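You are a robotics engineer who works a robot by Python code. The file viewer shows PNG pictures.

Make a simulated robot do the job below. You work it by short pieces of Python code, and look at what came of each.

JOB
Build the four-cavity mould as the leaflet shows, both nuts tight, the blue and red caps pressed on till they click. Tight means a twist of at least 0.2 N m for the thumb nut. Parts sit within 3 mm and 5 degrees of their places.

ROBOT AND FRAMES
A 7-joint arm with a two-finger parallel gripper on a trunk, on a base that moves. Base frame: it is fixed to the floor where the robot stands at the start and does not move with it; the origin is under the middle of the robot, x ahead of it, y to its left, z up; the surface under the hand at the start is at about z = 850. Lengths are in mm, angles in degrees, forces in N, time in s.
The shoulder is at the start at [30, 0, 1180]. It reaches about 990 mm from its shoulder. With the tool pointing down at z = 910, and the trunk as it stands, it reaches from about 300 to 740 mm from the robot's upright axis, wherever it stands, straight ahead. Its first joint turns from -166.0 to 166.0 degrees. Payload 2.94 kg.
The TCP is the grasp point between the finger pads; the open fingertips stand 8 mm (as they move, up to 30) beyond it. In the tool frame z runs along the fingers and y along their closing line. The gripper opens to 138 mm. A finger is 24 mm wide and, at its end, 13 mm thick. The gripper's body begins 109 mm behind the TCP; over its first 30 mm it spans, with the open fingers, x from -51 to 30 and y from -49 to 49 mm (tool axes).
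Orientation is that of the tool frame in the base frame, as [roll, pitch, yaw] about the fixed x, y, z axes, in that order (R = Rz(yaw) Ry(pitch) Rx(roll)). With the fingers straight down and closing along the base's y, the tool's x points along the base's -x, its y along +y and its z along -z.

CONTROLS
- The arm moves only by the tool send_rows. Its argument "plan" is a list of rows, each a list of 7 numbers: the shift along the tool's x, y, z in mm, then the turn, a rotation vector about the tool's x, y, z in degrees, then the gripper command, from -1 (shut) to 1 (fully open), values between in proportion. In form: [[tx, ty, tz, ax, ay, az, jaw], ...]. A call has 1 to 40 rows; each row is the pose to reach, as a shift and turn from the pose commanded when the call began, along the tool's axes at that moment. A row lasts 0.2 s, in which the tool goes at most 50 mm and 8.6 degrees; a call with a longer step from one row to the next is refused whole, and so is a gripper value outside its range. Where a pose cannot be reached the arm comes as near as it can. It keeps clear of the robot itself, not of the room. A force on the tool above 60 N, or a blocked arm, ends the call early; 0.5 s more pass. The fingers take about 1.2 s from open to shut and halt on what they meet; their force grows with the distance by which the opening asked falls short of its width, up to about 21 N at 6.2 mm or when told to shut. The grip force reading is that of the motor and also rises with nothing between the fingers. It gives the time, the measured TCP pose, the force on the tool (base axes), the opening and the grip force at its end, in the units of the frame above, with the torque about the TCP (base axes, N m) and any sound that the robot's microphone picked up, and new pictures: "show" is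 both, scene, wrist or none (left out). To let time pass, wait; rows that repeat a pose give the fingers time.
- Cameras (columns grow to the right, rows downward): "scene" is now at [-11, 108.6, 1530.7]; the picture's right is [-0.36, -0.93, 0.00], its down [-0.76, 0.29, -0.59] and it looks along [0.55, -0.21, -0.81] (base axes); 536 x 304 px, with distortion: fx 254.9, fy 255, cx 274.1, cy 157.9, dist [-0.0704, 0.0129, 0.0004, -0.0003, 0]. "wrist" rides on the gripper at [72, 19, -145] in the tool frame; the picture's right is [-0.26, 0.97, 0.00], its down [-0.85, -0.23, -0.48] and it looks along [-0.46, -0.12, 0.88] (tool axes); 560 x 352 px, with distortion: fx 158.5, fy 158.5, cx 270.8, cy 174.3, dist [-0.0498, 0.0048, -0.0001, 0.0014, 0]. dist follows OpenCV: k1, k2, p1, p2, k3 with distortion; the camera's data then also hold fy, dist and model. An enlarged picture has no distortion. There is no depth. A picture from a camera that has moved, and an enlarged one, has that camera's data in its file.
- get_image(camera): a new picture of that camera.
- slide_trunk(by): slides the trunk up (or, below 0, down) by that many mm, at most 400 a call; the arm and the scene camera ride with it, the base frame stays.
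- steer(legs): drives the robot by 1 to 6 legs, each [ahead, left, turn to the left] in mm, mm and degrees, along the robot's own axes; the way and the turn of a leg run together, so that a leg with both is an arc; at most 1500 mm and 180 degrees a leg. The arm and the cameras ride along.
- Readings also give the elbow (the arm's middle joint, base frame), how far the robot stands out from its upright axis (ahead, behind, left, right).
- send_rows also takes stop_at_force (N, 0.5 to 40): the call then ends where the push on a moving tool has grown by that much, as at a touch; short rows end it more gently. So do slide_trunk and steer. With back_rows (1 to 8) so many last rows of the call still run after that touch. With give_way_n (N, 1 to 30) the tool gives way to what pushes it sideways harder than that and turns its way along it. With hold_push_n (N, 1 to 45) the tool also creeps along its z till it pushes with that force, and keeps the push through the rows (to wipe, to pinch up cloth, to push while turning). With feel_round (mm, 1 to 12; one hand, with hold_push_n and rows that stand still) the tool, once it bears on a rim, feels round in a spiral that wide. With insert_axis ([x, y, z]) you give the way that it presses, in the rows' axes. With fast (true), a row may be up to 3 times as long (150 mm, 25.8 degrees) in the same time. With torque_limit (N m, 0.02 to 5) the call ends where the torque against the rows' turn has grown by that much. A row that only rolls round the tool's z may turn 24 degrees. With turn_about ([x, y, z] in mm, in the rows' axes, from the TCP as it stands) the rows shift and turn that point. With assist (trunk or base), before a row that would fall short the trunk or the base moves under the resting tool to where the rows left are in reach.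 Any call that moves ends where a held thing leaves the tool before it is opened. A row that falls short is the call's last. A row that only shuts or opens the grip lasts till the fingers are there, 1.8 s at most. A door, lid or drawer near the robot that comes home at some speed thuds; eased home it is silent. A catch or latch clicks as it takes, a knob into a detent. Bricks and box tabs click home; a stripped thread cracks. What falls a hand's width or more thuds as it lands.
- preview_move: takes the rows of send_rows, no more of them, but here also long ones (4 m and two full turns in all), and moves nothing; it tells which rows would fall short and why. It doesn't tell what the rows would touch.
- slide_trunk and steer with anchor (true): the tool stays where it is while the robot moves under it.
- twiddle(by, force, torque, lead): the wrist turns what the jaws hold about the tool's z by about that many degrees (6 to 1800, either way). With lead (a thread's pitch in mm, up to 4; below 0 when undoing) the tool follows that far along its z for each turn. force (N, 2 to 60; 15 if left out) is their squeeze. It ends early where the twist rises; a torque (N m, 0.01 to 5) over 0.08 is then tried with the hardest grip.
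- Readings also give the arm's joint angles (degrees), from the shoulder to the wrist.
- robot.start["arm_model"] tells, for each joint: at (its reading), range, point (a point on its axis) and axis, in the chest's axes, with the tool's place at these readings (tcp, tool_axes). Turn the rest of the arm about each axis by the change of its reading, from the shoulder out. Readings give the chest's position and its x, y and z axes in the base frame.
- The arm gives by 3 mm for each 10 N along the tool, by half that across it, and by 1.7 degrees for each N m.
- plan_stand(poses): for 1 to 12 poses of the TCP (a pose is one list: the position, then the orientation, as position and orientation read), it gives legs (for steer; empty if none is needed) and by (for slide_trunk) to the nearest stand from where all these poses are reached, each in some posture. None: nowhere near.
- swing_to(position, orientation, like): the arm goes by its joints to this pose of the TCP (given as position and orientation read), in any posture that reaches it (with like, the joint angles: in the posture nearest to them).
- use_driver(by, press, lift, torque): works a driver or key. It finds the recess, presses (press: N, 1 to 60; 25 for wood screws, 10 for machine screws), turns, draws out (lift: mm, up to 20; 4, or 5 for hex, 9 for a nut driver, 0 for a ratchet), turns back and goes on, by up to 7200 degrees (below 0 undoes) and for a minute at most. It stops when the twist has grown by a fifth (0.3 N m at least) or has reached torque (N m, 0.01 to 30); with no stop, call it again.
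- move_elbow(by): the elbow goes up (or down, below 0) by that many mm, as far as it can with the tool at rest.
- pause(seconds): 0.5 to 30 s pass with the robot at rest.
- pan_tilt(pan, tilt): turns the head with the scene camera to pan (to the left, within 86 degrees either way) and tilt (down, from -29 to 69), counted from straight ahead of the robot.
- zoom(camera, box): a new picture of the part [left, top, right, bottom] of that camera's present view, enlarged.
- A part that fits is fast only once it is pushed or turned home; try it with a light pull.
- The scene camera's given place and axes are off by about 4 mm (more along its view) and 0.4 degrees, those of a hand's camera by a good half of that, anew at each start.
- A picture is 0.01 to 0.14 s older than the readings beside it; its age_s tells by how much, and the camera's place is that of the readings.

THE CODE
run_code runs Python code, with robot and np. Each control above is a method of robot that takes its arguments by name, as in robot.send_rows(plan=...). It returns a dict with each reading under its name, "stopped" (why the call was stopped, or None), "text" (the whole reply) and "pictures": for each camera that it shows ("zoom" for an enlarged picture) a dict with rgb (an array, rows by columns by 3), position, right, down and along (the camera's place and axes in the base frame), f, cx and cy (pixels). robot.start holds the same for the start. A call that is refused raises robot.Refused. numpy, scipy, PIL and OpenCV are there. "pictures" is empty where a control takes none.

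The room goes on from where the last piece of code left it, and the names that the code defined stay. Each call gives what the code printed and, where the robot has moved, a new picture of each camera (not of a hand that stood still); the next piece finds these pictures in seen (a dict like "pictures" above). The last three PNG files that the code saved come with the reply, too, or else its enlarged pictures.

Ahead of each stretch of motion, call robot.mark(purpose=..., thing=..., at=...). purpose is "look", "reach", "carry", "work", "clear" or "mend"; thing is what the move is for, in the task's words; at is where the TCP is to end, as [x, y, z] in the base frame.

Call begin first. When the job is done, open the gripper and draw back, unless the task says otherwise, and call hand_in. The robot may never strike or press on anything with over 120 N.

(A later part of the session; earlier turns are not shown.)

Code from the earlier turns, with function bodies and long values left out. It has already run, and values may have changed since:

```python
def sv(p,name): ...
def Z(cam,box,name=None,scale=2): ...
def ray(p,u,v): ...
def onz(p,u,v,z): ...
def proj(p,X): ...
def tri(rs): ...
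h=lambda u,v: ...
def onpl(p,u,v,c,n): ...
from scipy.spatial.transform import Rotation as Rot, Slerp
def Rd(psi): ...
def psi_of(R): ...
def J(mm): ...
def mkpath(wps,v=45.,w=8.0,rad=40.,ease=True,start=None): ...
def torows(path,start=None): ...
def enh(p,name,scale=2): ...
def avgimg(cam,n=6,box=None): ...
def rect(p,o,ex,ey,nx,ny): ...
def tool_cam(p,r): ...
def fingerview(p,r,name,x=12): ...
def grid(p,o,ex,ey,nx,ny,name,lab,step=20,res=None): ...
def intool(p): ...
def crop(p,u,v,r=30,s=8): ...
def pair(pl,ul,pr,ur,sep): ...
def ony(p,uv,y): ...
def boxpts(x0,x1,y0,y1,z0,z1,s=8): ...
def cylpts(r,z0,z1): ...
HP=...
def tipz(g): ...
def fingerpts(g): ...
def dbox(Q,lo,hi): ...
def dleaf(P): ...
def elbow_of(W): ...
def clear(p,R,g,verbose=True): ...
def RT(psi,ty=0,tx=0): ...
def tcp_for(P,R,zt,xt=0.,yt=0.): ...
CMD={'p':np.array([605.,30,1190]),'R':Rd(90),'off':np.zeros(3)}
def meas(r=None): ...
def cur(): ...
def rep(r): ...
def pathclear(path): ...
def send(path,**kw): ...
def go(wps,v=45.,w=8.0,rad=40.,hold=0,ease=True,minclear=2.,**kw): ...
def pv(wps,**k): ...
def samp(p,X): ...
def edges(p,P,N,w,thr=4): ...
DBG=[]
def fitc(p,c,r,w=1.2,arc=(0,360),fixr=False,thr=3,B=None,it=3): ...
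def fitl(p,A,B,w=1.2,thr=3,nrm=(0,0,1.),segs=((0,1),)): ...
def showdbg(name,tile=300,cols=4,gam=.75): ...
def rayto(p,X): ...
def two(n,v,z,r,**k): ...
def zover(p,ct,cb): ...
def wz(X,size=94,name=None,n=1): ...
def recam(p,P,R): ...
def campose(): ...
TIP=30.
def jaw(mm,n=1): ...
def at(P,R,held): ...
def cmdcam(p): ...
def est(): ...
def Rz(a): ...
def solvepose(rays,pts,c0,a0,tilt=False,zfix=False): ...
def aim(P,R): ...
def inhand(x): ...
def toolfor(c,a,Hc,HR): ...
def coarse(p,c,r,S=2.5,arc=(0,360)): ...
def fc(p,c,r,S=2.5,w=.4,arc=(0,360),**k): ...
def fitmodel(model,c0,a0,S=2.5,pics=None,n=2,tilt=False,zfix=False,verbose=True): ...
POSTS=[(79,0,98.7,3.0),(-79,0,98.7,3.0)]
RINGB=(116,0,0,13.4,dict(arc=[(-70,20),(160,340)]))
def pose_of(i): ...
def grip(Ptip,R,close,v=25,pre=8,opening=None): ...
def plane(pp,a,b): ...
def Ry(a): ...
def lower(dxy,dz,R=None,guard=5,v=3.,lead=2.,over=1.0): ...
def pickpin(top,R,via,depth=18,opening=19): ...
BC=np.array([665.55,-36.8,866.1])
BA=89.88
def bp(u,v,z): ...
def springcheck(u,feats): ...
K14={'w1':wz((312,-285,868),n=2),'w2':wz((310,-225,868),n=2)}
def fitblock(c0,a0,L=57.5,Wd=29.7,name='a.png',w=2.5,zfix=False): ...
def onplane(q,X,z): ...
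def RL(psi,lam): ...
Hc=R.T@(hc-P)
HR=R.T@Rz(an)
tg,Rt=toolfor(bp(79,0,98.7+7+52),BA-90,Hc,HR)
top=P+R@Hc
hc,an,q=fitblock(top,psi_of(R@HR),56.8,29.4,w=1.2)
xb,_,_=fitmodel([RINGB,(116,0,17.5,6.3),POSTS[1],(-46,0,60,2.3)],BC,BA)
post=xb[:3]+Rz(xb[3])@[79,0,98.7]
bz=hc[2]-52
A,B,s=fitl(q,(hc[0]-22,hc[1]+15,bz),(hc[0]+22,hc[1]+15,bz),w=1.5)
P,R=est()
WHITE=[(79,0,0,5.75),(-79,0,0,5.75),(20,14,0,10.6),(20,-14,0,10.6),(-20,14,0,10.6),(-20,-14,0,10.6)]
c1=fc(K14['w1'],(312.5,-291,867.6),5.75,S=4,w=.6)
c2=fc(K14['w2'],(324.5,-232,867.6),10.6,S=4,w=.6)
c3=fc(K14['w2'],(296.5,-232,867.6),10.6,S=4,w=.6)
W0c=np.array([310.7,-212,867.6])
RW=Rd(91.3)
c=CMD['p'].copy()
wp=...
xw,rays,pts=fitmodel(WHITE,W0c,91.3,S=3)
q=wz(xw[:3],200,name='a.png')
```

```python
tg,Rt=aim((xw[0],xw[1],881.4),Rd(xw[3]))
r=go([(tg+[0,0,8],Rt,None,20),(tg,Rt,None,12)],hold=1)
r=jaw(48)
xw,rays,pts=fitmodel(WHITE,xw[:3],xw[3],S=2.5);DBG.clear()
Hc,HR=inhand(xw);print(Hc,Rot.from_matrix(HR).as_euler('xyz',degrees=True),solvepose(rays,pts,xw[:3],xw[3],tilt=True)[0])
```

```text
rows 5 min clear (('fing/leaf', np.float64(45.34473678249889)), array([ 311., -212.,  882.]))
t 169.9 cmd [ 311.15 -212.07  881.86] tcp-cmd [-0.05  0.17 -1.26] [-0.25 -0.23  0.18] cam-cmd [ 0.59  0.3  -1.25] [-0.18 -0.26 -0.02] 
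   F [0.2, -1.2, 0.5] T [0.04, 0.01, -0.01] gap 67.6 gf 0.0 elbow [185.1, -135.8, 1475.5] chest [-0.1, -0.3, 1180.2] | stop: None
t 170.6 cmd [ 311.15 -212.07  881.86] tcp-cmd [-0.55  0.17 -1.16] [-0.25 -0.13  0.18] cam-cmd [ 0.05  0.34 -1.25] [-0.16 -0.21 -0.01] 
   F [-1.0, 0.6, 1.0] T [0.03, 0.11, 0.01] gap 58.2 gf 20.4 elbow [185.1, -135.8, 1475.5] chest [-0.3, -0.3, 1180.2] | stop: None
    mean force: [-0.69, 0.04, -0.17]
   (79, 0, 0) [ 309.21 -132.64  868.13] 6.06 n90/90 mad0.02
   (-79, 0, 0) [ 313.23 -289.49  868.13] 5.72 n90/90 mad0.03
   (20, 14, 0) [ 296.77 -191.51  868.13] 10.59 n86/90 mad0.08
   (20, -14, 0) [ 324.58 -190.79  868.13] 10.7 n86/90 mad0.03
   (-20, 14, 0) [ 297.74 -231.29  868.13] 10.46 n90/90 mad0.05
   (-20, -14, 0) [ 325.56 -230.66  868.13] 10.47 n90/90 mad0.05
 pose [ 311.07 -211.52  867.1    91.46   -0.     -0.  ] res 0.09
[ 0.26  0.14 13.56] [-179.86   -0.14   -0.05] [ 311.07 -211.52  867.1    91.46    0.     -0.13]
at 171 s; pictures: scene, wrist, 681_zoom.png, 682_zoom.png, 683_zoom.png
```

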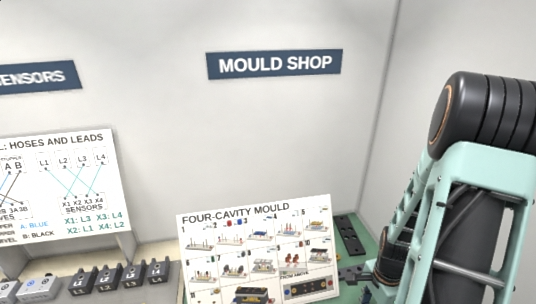

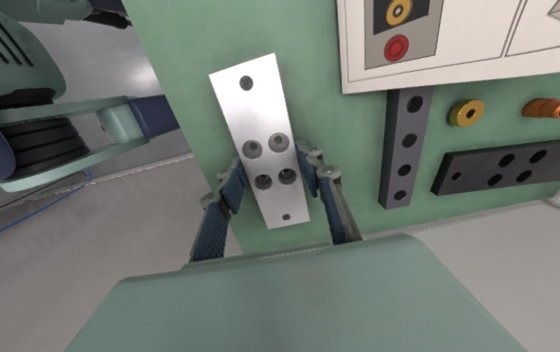

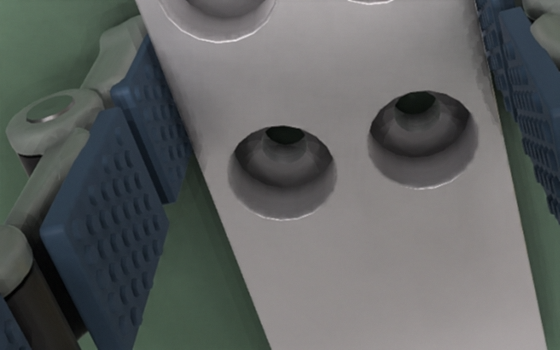

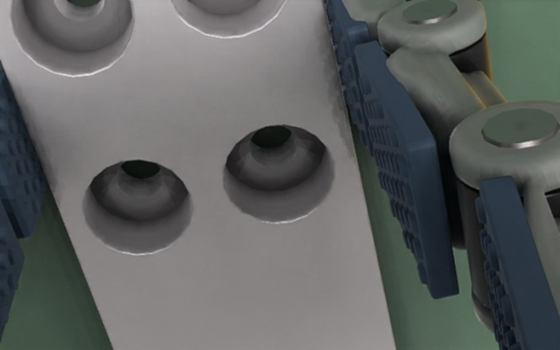

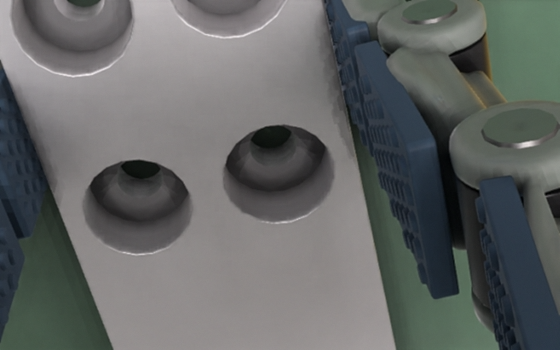

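```python
HP['held']=boxpts(-94,94,-29,29,Hc[2],Hc[2]+20)
BC=np.array([665.6,-36.9,866.2]);BA=89.93
tg,Rt=toolfor(bp(0,0,98.7+7+20),BA,Hc,HR);tg=tg+[0,0,1.5];print(tg,psi_of(Rt))
robot.mark(purpose='carry',thing='white plate',at=list(map(float,tg-[0,0,54])))
c=CMD['p'].copy()
wp=[(c+[0,-3,60],CMD['R'],None,25),((345,-272,1035),Rt,None),((650,-272,1045),Rt,None),((tg[0]-1,tg[1],1045),Rt,None),(tg,Rt,None,15)]
r=go(wp,rad=45,v=38)
P,R=est()
xp,rays,pts=fitmodel(WHITE,P+R@Hc,psi_of(R@HR),S=1.5);print('pred',P+R@Hc,solvepose(rays,pts,xp[:3],xp[3],tilt=True)[0]);DBG.clear()
q=wz(bp(85,0,90),110,name='a.png',n=2);q2=wz(bp(0,0,90),130,name='b.png',n=2)
```

```text
[ 665.42  -37.2  1006.95] 89.87934251541671
rows 24 min clear (('body/wx', np.float64(13.27173593427176)), array([ 665.,  -37., 1007.]))
t 175.7 cmd [ 665.42  -37.2  1006.95] tcp-cmd [ 0.38  0.8  -1.55] [ 0.06 -0.06 -0.08] cam-cmd [ 1.06 -0.75 -2.12] [ 0.03 -0.01 -0.2 ] 
   F [-0.3, 0.0, -5.2] T [-0.02, 0.06, -0.02] gap 58.2 gf 20.6 elbow [327.8, -37.7, 1380.0] chest [0.3, -0.3, 1180.1] | stop: None
   (79, 0, 0) [666.53  42.09 991.56] 6.1 n90/90 mad0.02
   (-79, 0, 0) [ 666.1  -115.68  991.56] 5.75 n90/90 mad0.02
   (20, 14, 0) [652.34 -16.68 991.56] 10.79 n90/90 mad0.03
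   (20, -14, 0) [680.45 -17.03 991.56] 10.58 n87/90 mad0.06
   (-20, 14, 0) [652.2  -56.87 991.56] 10.55 n90/90 mad0.05
   (-20, -14, 0) [680.24 -56.91 991.56] 10.51 n90/90 mad0.05
 pose [666.29 -36.91 991.41  89.82   0.    -0.  ] res 0.14
pred [666.33 -36.87 991.56] [666.31 -36.88 991.59  89.81   0.16  -0.11]
at 176 s; pictures: scene, wrist, a.png, b.png
```

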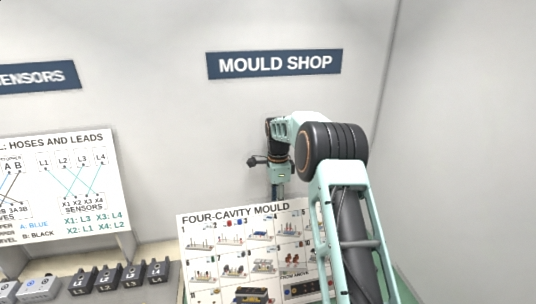

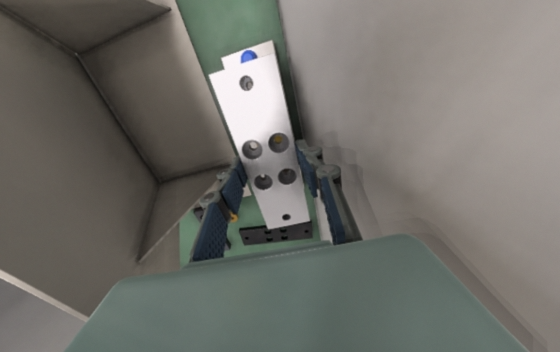

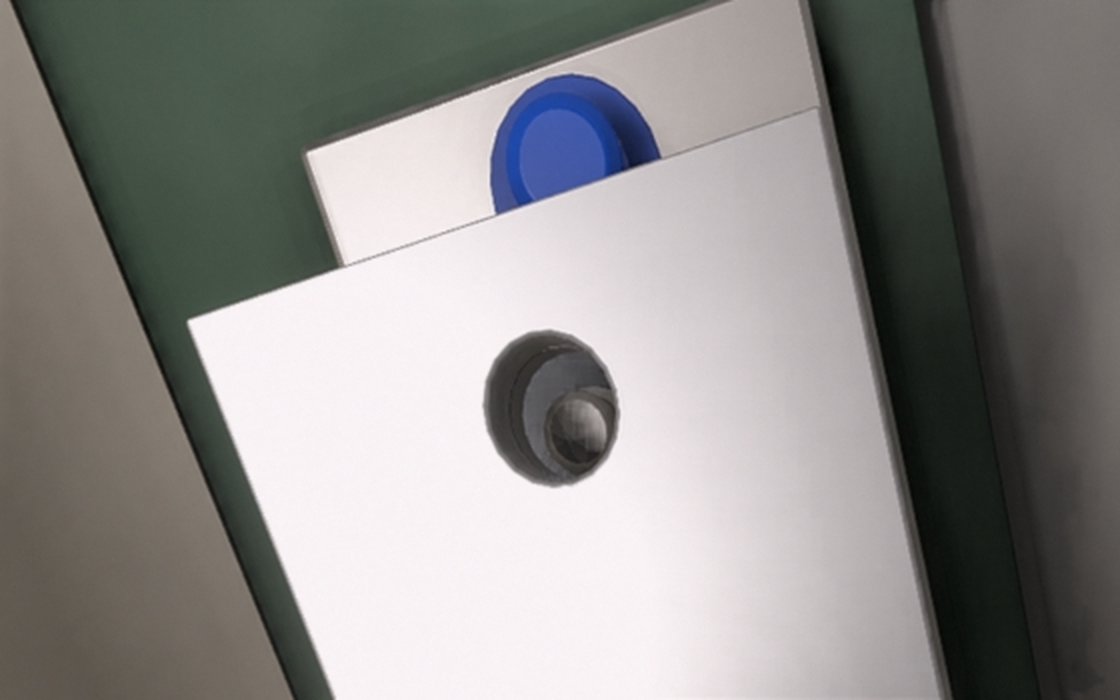

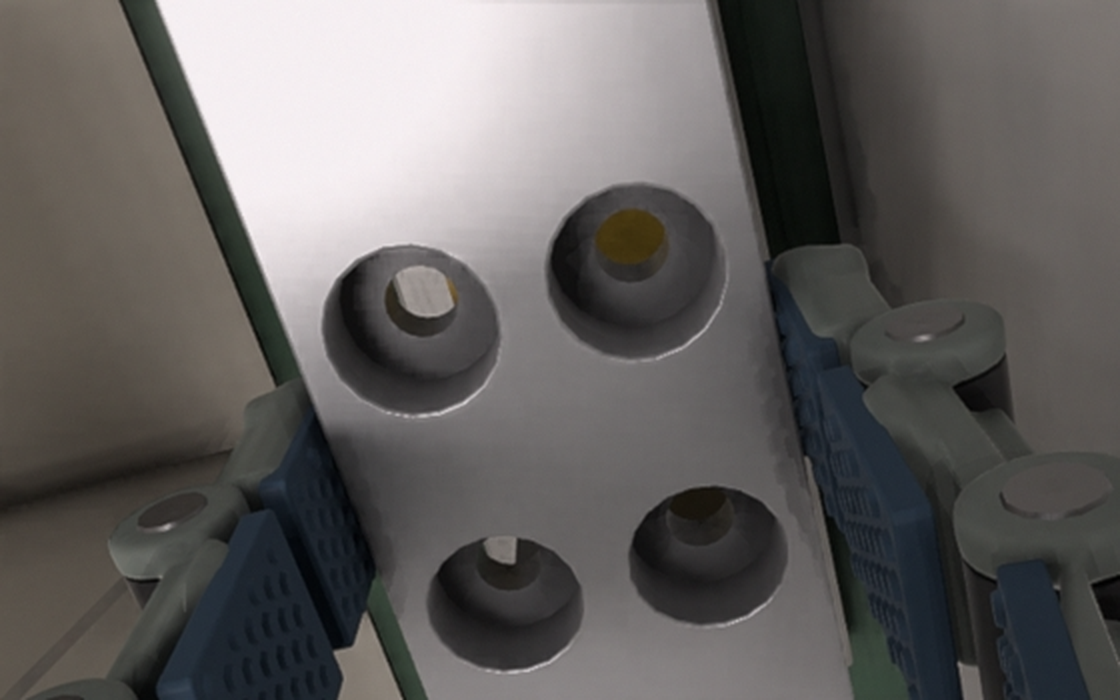

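```python
xb,rb_,pb_=fitmodel([(79,0,98.7,3.0,dict(S=1.5)),(116,0,0,13.4,dict(arc=(10,170))),(116,0,17.5,6.25,dict(arc=(-10,190)))],BC,BA,zfix=True)
zb=866.2-1
for yy in ((70,20),(20,-30),(-110,-150)):
    qq=wz((705.6,np.mean(yy),zb),n=2);print(fitl(qq,(705.6,yy[0],zb),(705.6,yy[1],zb),w=1.2))
print(fitl(q,(625.6,92,zb),(625.6,82,zb),w=1.2))
showdbg('a.png')
```

```text
(79, 0, 98.7) [665.5  41.3 964.9] 2.95 n76/90 mad0.02
   (116, 0, 0) [665.59  78.21 866.2 ] 13.37 n40/40 mad0.04
   (116, 0, 17.5) [665.48  78.22 883.7 ] 6.18 n50/50 mad0.02
 pose [665.44 -37.76 866.2   89.95  -0.    -0.  ] res 0.06
(array([705.49,  70.  , 865.2 ]), array([705.42,  20.  , 865.2 ]), 'n40/40 mad0.01')
(array([705.39,  20.  , 865.2 ]), array([705.34, -30.  , 865.2 ]), 'n40/40 mad0.01')
(array([ 705.12, -110.  ,  865.2 ]), array([ 705.18, -150.  ,  865.2 ]), 'n37/40 mad0.03')
(array([626.72,  92.  , 865.2 ]), array([626.72,  82.  , 865.2 ]), 'n40/40 mad0.01')
at 176 s; pictures: a.png
```

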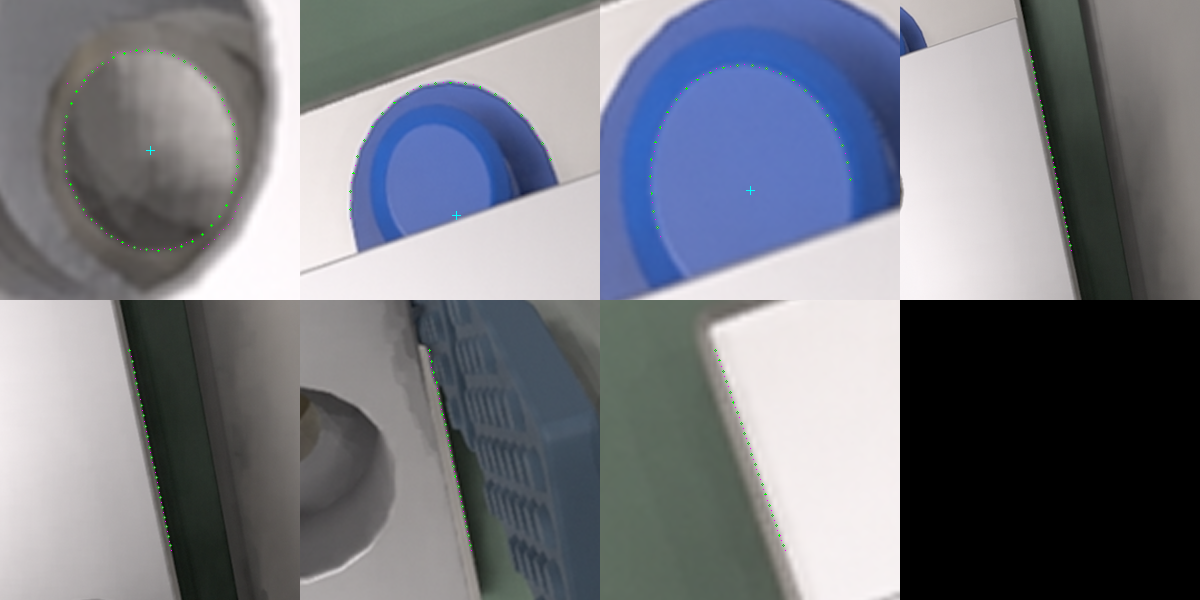

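```python
R0=Rz(0.09)@CMD['R'];P0=CMD['p']+[-0.92,-0.8,0]
r=go([(P0-[0,0,3],R0,None,3),(P0-[0,0,50],R0,None,3.5),(P0-[0,0,55.6],R0,None,2)],ease=False,rad=0,hold=2,stop_at_force=9)
P,R=est();print(P+R@Hc)
q=wz(bp(0,0,72),190,name='a.png',n=1)
```

```text
rows 20 min clear (('body/wx', np.float64(14.13419111376436)), array([ 665.,  -38., 1004.]))
t 179.9 cmd [664.5  -38.   951.35] tcp-cmd [-0.    1.4   1.85] [ 0.06 -0.06 -0.17] cam-cmd [ 0.97 -0.05  0.26] [ 0.05  0.02 -0.16] 
   F [-0.3, -1.0, -0.4] T [0.0, 0.04, -0.03] gap 58.2 gf 20.8 elbow [343.1, -37.9, 1359.9] chest [-0.2, -0.3, 1180.2] | stop: None
    mean force: [-1.0, 0.16, -1.44]
[665.17 -37.01 938.85]
at 180 s; pictures: scene, wrist, a.png
```

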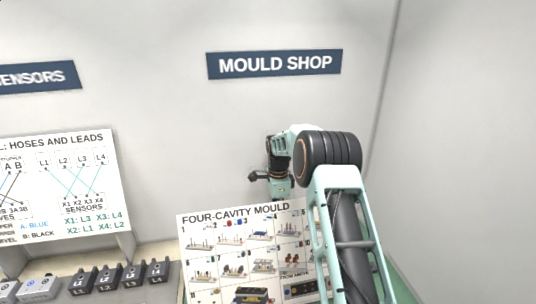

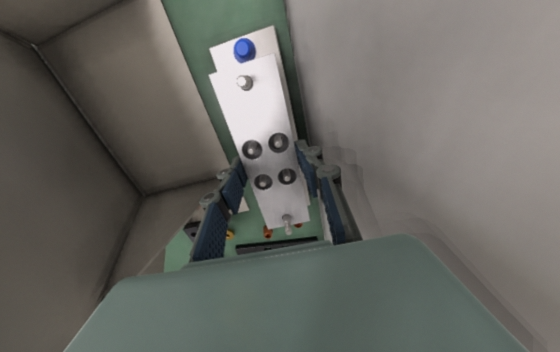

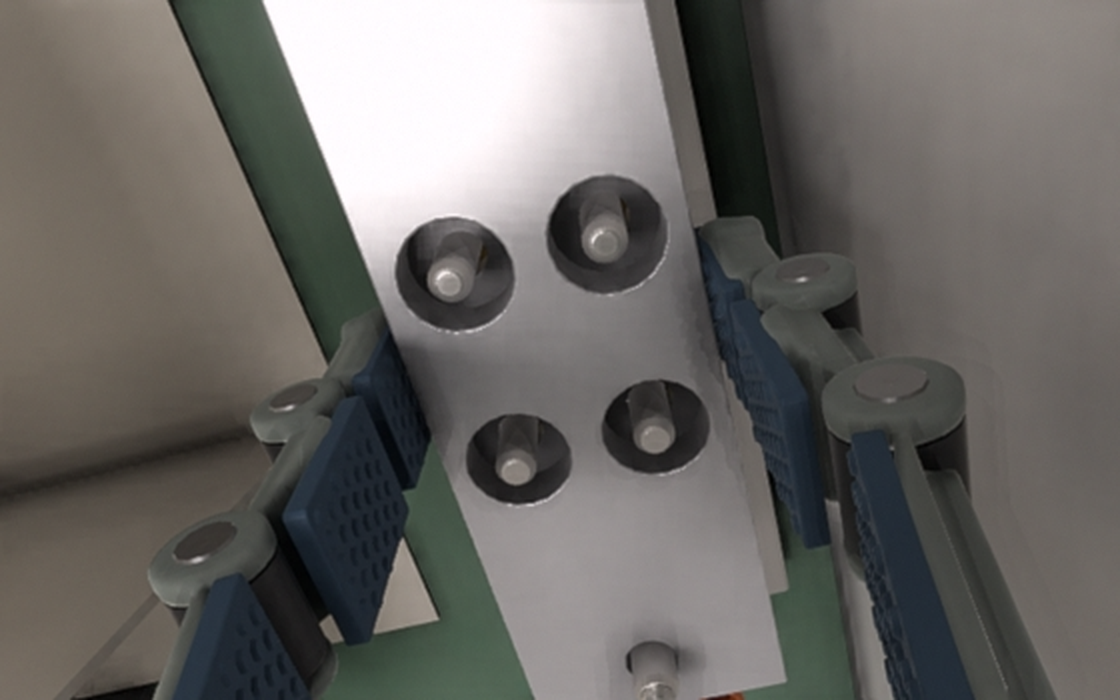

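```python
robot.mark(purpose='clear',thing='white plate',at=[664,-38,1025])
r=jaw(63.5);del HP['held']
xw,_,_=fitmodel([(20,14,0,10.6),(20,-14,0,10.6),(-20,14,0,10.6),(-20,-14,0,10.6)],bp(0,0,72),BA,S=2)
xb,_,_=fitmodel(POSTS+[(116,0,17.5,6.25)],BC,BA);print('white top over base',xw[2]-xb[2],'offset',xw[:2]-xb[:2])
for u,v in ((20,14),(20,-14),(-20,14),(-20,-14)):
    X=xw[:3]+Rz(xw[3])@[u,v,2.8];q=wz(X,n=2);print(u,v,fc(q,X,2.25,S=2)[0]-X,fc(q,X-[0,0,3],4,S=2,arc=(180,360)))
q=wz(bp(20,0,72),60,name='a.png',n=3)
showdbg('b.png',cols=5)
```

```text
t 180.9 cmd [664.5  -38.   951.35] tcp-cmd [0.3  1.3  2.15] [ 0.06 -0.06 -0.17] cam-cmd [ 1.35 -0.05  0.55] [ 0.05 -0.01 -0.16] 
   F [-0.4, 0.8, 0.1] T [-0.01, 0.04, 0.02] gap 63.6 gf 0.1 elbow [343.1, -37.9, 1359.9] chest [-0.2, -0.3, 1180.2] | stop: None
    mean force: [0.09, 0.05, -1.57]
   (20, 14, 0) [651.14 -17.09 938.2 ] 10.82 n90/90 mad0.05
   (20, -14, 0) [679.36 -17.33 938.2 ] 10.65 n81/90 mad0.08
   (-20, 14, 0) [651.09 -57.41 938.2 ] 10.61 n90/90 mad0.05
   (-20, -14, 0) [679.24 -57.48 938.2 ] 10.59 n90/90 mad0.05
 pose [665.32 -36.91 939.14  89.82   0.    -0.  ] res 0.08
   (79, 0, 98.7) [665.44  42.29 964.9 ] 3.0 n90/90 mad0.01
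   (-79, 0, 98.7) [ 665.44 -116.22  964.9 ] 2.98 n90/90 mad0.02
   (116, 0, 17.5) [665.4   79.24 883.7 ] 6.22 n90/90 mad0.04
 pose [665.48 -36.79 866.57  90.01  -0.     0.  ] res 0.05
white top over base 72.57347701197546 offset [-0.16 -0.12]
20 14 [-1.14 -0.15  0.  ] (array([650.07, -17.47, 938.94]), 4.138247331019878, 'n43/45 mad0.02')
20 -14 [-0.63 -0.51  0.  ] (array([678.69, -17.77, 938.94]), 4.056318466830733, 'n45/45 mad0.01')
-20 14 [-1.15 -1.09  0.  ] (array([650.19, -58.32, 938.94]), 4.1045299919993345, 'n45/45 mad0.03')
-20 -14 [-0.8  -1.28  0.  ] (array([678.52, -58.5 , 938.94]), 4.084862838094572, 'n45/45 mad0.02')
at 181 s; pictures: scene, wrist, a.png, b.png
```

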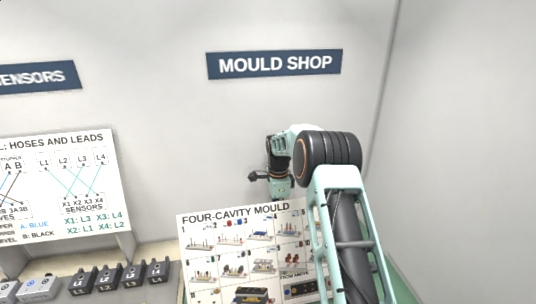

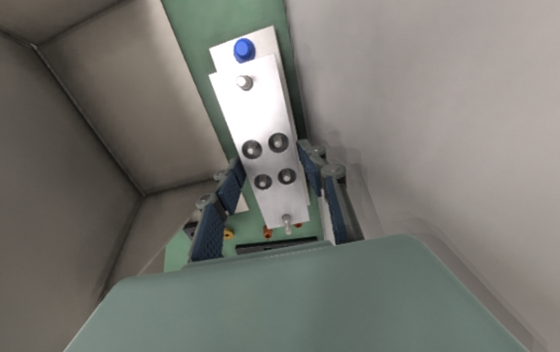

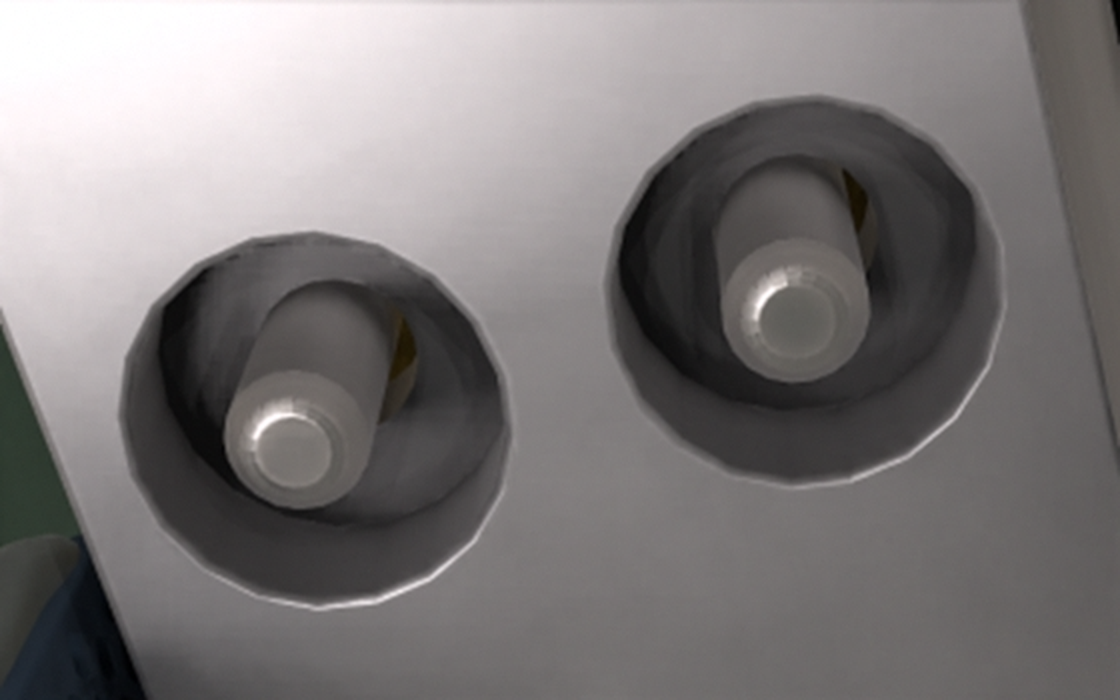

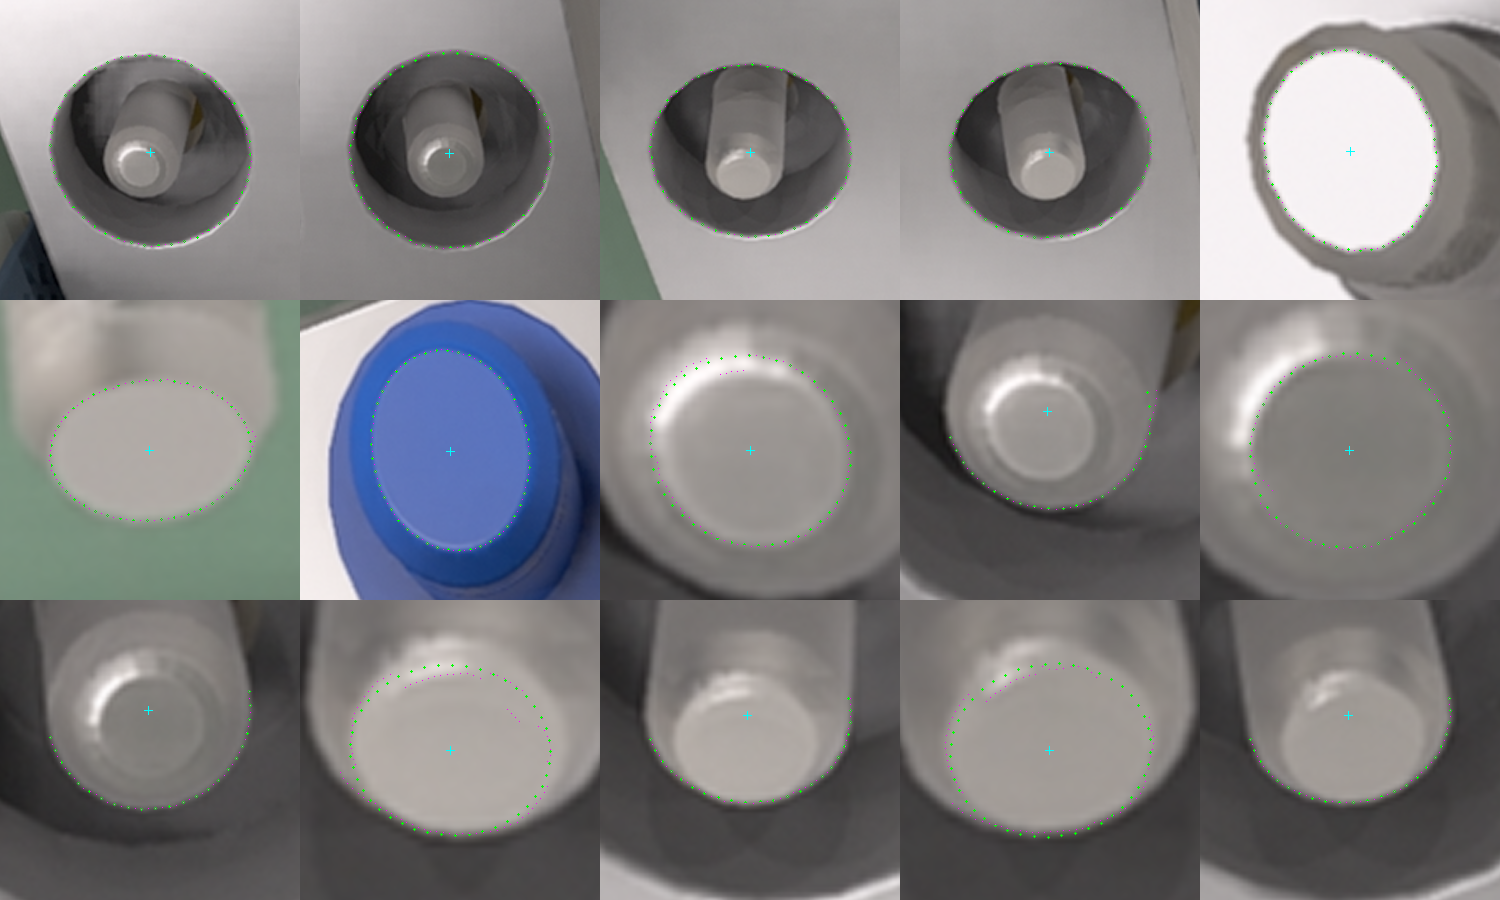

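```python
WC=np.array([665.4,-36.9,938.7]);WA=89.85
RF=Ry(-2.5)@Rd(90)
b4=np.array([675.8,-205.8,871.])
hov=tcp_for(b4+[0,0,12],RF,TIP)-[1.5,0,0]
robot.mark(purpose='reach',thing='insert 1',at=list(map(float,hov-[0,0,20])))
c=CMD['p'].copy()
wp=[((c[0]-1,c[1],1025),CMD['R'],None),((667,-205,1025),RF,26),(hov,RF,None,30)]
r=go(wp,rad=30)
def fitbush(top,name='a.png',S=3,foot=True,B=None):
    q=wz(top,name=name,n=2)
    ci=fc(q,top,6.3,S=S,w=.5);co=fc(q,ci[0],8.0,S=.8,w=.5,arc=(psi_of(CMD['R'])+120,psi_of(CMD['R'])+240));print('in',ci,'out',co)
    if foot:
        ps=psi_of(CMD['R']);cb=fc(q,ci[0]-[0,0,22],10,S=2,w=.6,arc=(ps-45,ps+45),fixr=True);print('foot',cb,'top over foot',zover(q,ci[0],cb[0]))
    return ci[0],q
top,q=fitbush(b4);showdbg('b.png',cols=3)
```

```text
rows 11 min clear (('fing/wx', np.float64(7.860100924445419)), array([664., -38., 962.]))
t 183.6 cmd [ 672.99 -205.8   912.97] tcp-cmd [0.91 1.3  0.13] [-0.3  0.1 -0.2] cam-cmd [-0.41 -0.32  0.11] [-0.1   0.17 -0.2 ] 
   F [0.3, 0.0, -0.4] T [0.03, -0.01, 0.01] gap 26.2 gf 0.0 elbow [346.5, -119.2, 1311.7] chest [0.4, -0.1, 1179.6] | stop: None
in (array([ 674.35, -206.99,  871.  ]), 6.179085961120875, 'n90/90 mad0.01') out (array([ 674.92, -206.11,  871.  ]), 8.334877340938244, 'n27/30 mad0.06')
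foot (array([ 674.47, -206.53,  849.  ]), 10.0, 'n23/23 mad0.02') top over foot [ 674.43 -206.53  872.19]
at 184 s; pictures: scene, wrist, a.png, b.png
```

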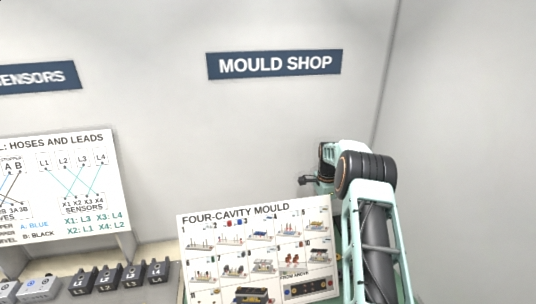

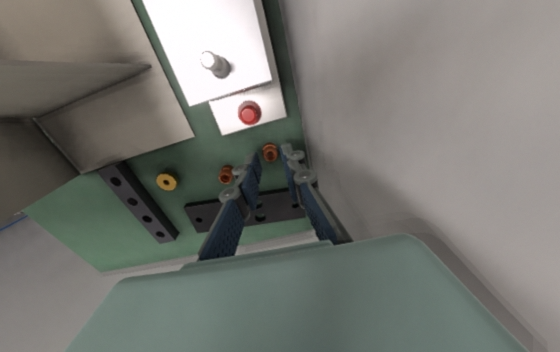

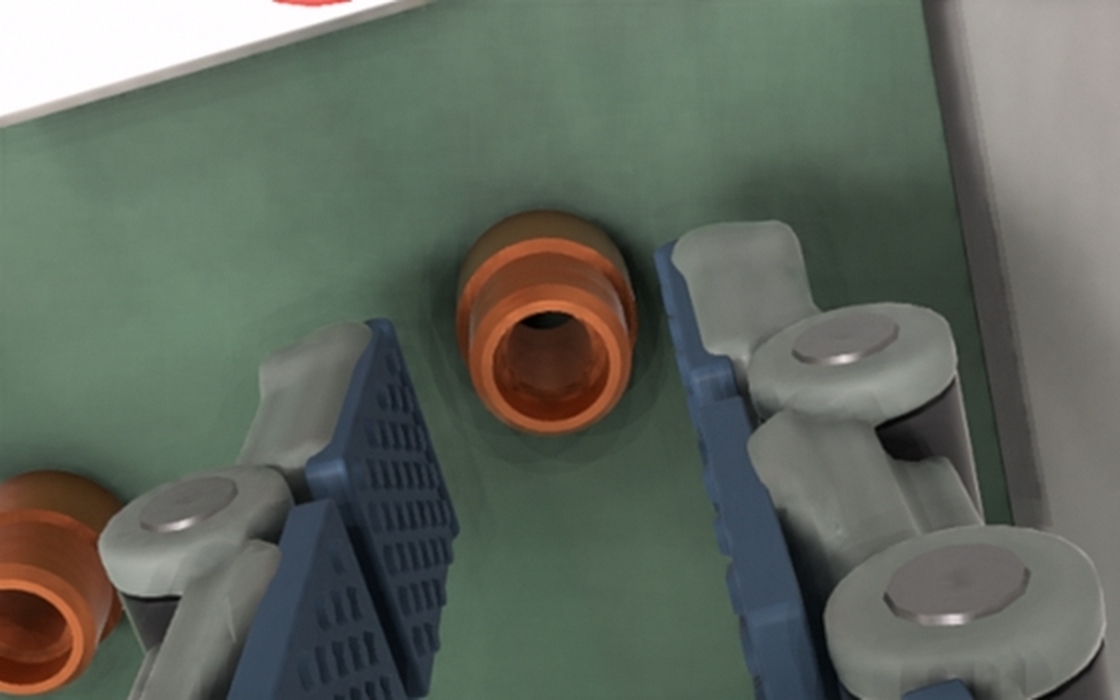

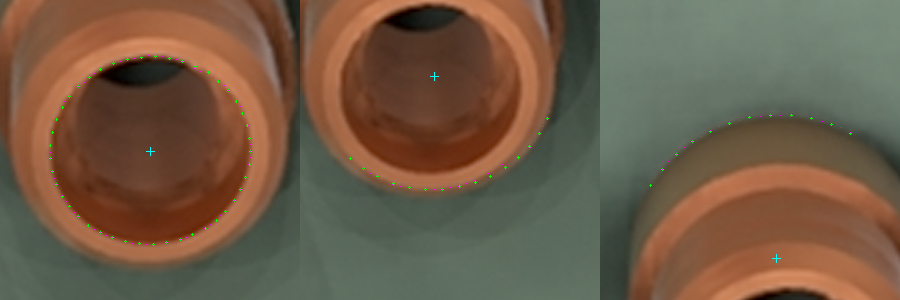

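```python
xb,_,_=fitmodel([POSTS[1],(-116,0,17.5,6.25),(-116,0,0,13.4,dict(arc=(150,390)))],BC,BA)
sh=fitc(q,(674.45,-206.55,861.5),10,w=1.0,arc=(55,125),fixr=True);print('shoulder',sh,zover(q,sh[0],np.array([674.45,-206.55,850])))
co=fitc(q,(674.45,-206.55,870.5),8.4,w=.5,arc=[(-15,15),(165,195)]);print('neck',co);showdbg('b.png',cols=5)
```

```text
(-79, 0, 98.7) [ 665.08 -115.82  964.9 ] 3.02 n82/90 mad0.02
   (-116, 0, 17.5) [ 665.14 -152.9   883.7 ] 6.15 n90/90 mad0.03
   (-116, 0, 0) [ 665.18 -153.05  866.2 ] 13.42 n60/60 mad0.03
 pose [665.16 -36.93 866.68  90.03  -0.    -0.  ] res 0.07
shoulder (array([ 674.54, -206.01,  861.5 ]), 10.0, 'n18/18 mad0.01') [ 674.44 -206.55  860.  ]
neck (array([ 674.49, -206.21,  870.5 ]), 8.583841890199295, 'n15/16 mad0.03')
at 184 s; pictures: b.png
```

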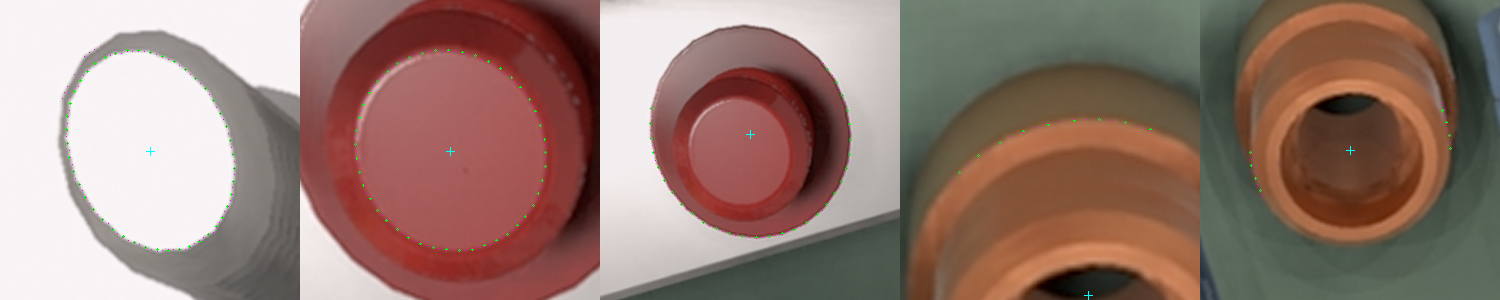

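```python
def gripbush(top,R,v=15):
    tg,Rt=aim(tcp_for(np.array(top)-[0,0,9.3],R,29.2),R)
    r=go([(tg+[0,0,6],Rt,None,20),(tg,Rt,None,10)],hold=1)
    return jaw(9)
def heldbush(top):
    q=wz(top,name='a.png',n=2);ci=fc(q,top,6.15,S=2,w=.5);print('held',ci);DBG.clear()
    P,R=est();Ht=R.T@(ci[0]-P);print(Ht);return Ht,Ht+[0,0,23.5]
def wp_(u,v,z): return WC+Rz(WA)@np.array([u,v,z],float)
top=np.array([674.43,-206.53,872.1])
r=gripbush(top,RF)
Htop,Hbot=heldbush(top)
assert 15<r['finger_gap']<18.5
P,R=est();Rt=CMD['R'].copy()
tg=at(wp_(-20,-14,10),R,Hbot)
robot.mark(purpose='carry',thing='insert 1',at=list(map(float,tg-[0,0,22])))
c=CMD['p'].copy()
r=go([(c+[-2,0,140],Rt,None),((tg[0]-2,tg[1],1030),Rt,None),(tg,Rt,None,20)],rad=30)
q=wz(wp_(-15,-8,8),name='b.png',n=2)
```

```text
rows 3 min clear (('body/wx', np.float64(10.335522533976473)), array([ 673., -207.,  899.]))
t 184.3 cmd [ 672.91 -207.02  891.85] tcp-cmd [ 0.59 -0.08 -0.45] [0.2  0.03 0.  ] cam-cmd [1.01 0.17 0.76] [0.11 0.13 0.  ] 
   F [0.0, 0.1, -0.4] T [0.0, -0.01, 0.03] gap 26.2 gf 0.0 elbow [348.7, -124.0, 1298.0] chest [0.4, -0.0, 1179.6] | stop: None
t 185.1 cmd [ 672.91 -207.02  891.85] tcp-cmd [ 0.49 -0.08 -0.35] [0.2  0.04 0.2 ] cam-cmd [0.96 0.17 0.86] [0.11 0.11 0.01] 
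   F [-0.2, -0.7, 0.4] T [0.04, -0.05, -0.01] gap 17.4 gf 17.1 elbow [348.7, -124.0, 1298.0] chest [0.3, -0.1, 1179.6] | stop: None
    mean force: [0.05, -0.13, 0.02]
held (array([ 674.99, -206.17,  872.1 ]), 6.129414461405604, 'n89/90 mad0.02')
[ 0.68  0.46 20.05]
rows 10 min clear (('body/wx', np.float64(6.322507947057147)), array([677., -58., 992.]))
t 187.5 cmd [676.95 -57.9  992.18] tcp-cmd [-0.05  0.4  -0.58] [0.1  0.23 0.1 ] cam-cmd [ 0.01  0.9  -2.55] [0.18 0.14 0.14] 
   F [0.9, 0.0, -0.5] T [-0.04, 0.0, 0.0] gap 17.4 gf 17.3 elbow [327.9, -48.6, 1372.8] chest [0.0, -0.2, 1179.6] | stop: None
at 187 s; pictures: scene, wrist, a.png, b.png
```

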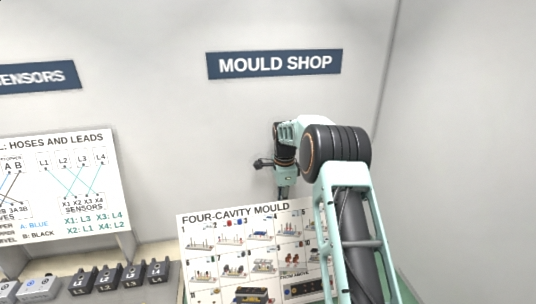

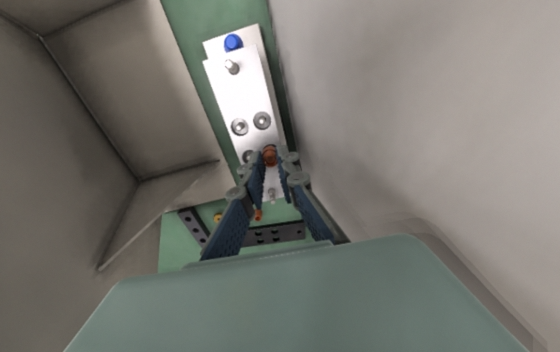

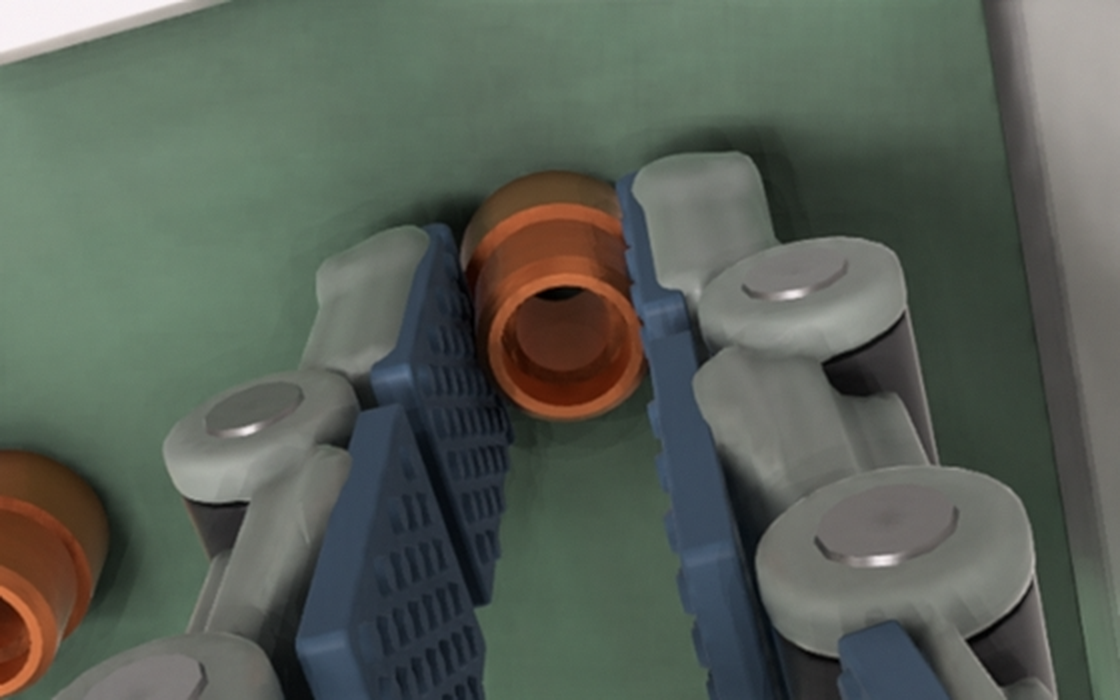

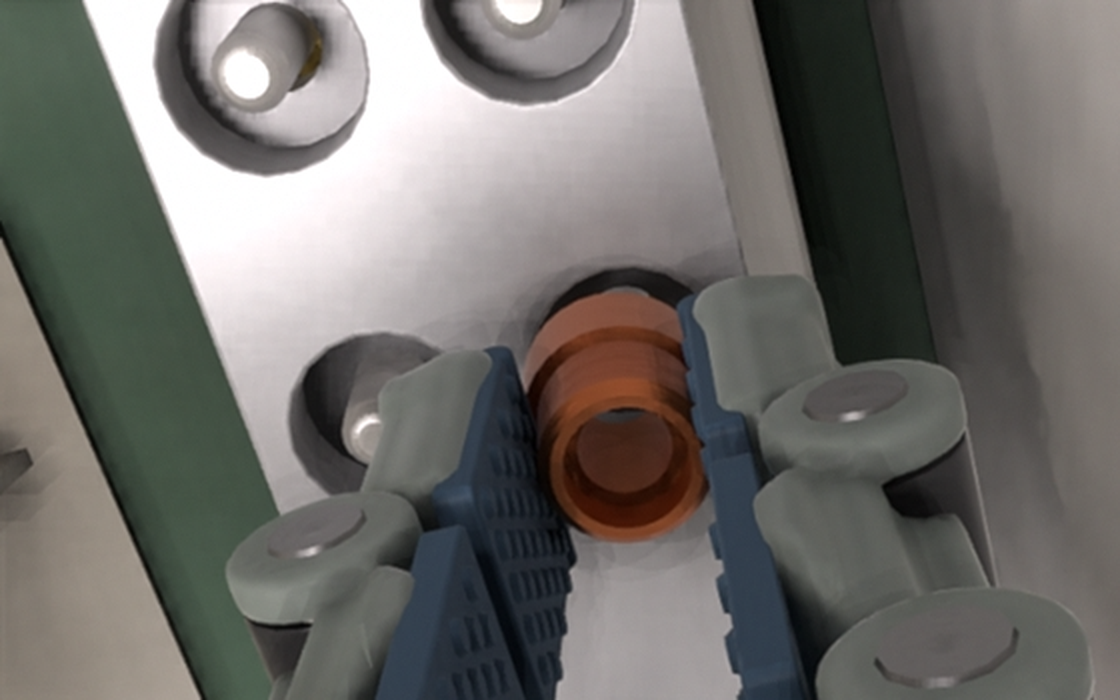

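```python
def bushcheck(u,v,feats,zfix=False):
    P,R=est();t0=P+R@Htop;b0=P+R@Hbot;q=wz(b0,n=2);ps=psi_of(R)
    ci=fc(q,t0,6.15,S=1.5,w=.5);cb=fc(q,b0+[0,0,.5],10,S=1.5,w=.5,arc=(ps-45,ps+50),fixr=True);print('pred',t0,b0,'\nseen',ci,cb)
    xw,_,_=fitmodel(feats,WC,WA,zfix=zfix);pk=xw[:3]+Rz(xw[3])@[u,v,0];print('pocket',pk);showdbg('a.png')
    return ci[0],cb[0],pk
ci,cb,pk=bushcheck(-20,-14,[(20,14,0,10.65),(20,-14,0,10.65),(-20,14,0,10.6,dict(arc=(70,230))),(79,0,26.2,3.0),(-79,0,26.2,3.0)])
```

```text
pred [678.24 -56.45 970.61] [679.25 -56.3  947.13] 
seen (array([678.21, -56.42, 970.61]), 6.144956338389647, 'n88/90 mad0.02') (array([678.22, -56.34, 947.63]), 10.0, 'n19/24 mad0.05')
   (20, 14, 0) [651.64 -17.46 938.7 ] 10.82 n90/90 mad0.03
   (20, -14, 0) [679.49 -17.52 938.7 ] 10.79 n90/90 mad0.04
   (-20, 14, 0) [651.45 -57.38 938.7 ] 10.64 n40/40 mad0.07
   (79, 0, 26.2) [665.72  41.65 964.9 ] 2.98 n90/90 mad0.01
   (-79, 0, 26.2) [ 665.58 -116.16  964.9 ] 2.97 n90/90 mad0.02
 pose [665.53 -37.44 938.45  89.94   0.     0.  ] res 0.13
pocket [679.52 -57.45 938.45]
at 187 s; pictures: a.png
```

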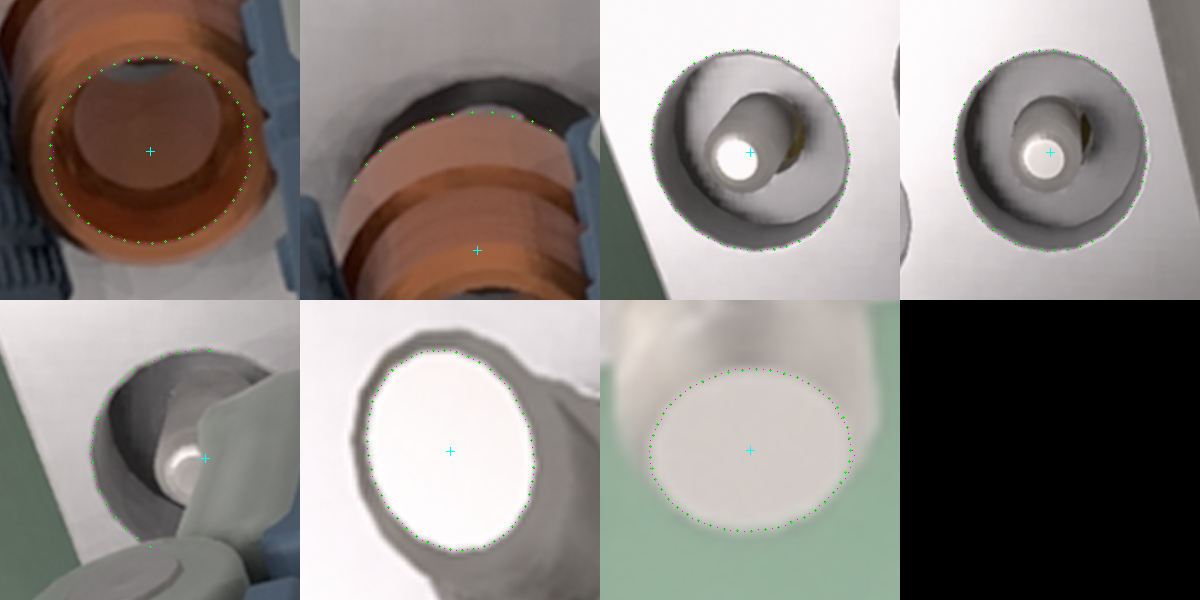

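```python
r=lower((1.05,-1.1),20.3,over=.8)
P,R=est();print(P+R@Htop);q=wz(wp_(-15,-8,8),name='a.png',n=1)
```

```text
rows 11 min clear (('body/wx', np.float64(5.272507947057193)), array([678., -59., 988.]))
t 189.8 cmd [678.   -59.   971.08] tcp-cmd [ 0.   -0.3  -0.08] [0.1  0.13 0.2 ] cam-cmd [ 1.44 -0.37 -0.19] [0.12 0.08 0.16] 
   F [0.2, -0.5, -0.6] T [0.0, 0.01, 0.0] gap 17.4 gf 17.4 elbow [338.4, -45.7, 1362.4] chest [-0.1, -0.2, 1179.6] | stop: None
    mean force: [0.12, 0.08, 0.55]
[680.06 -58.54 950.94]
at 190 s; pictures: scene, wrist, a.png
```

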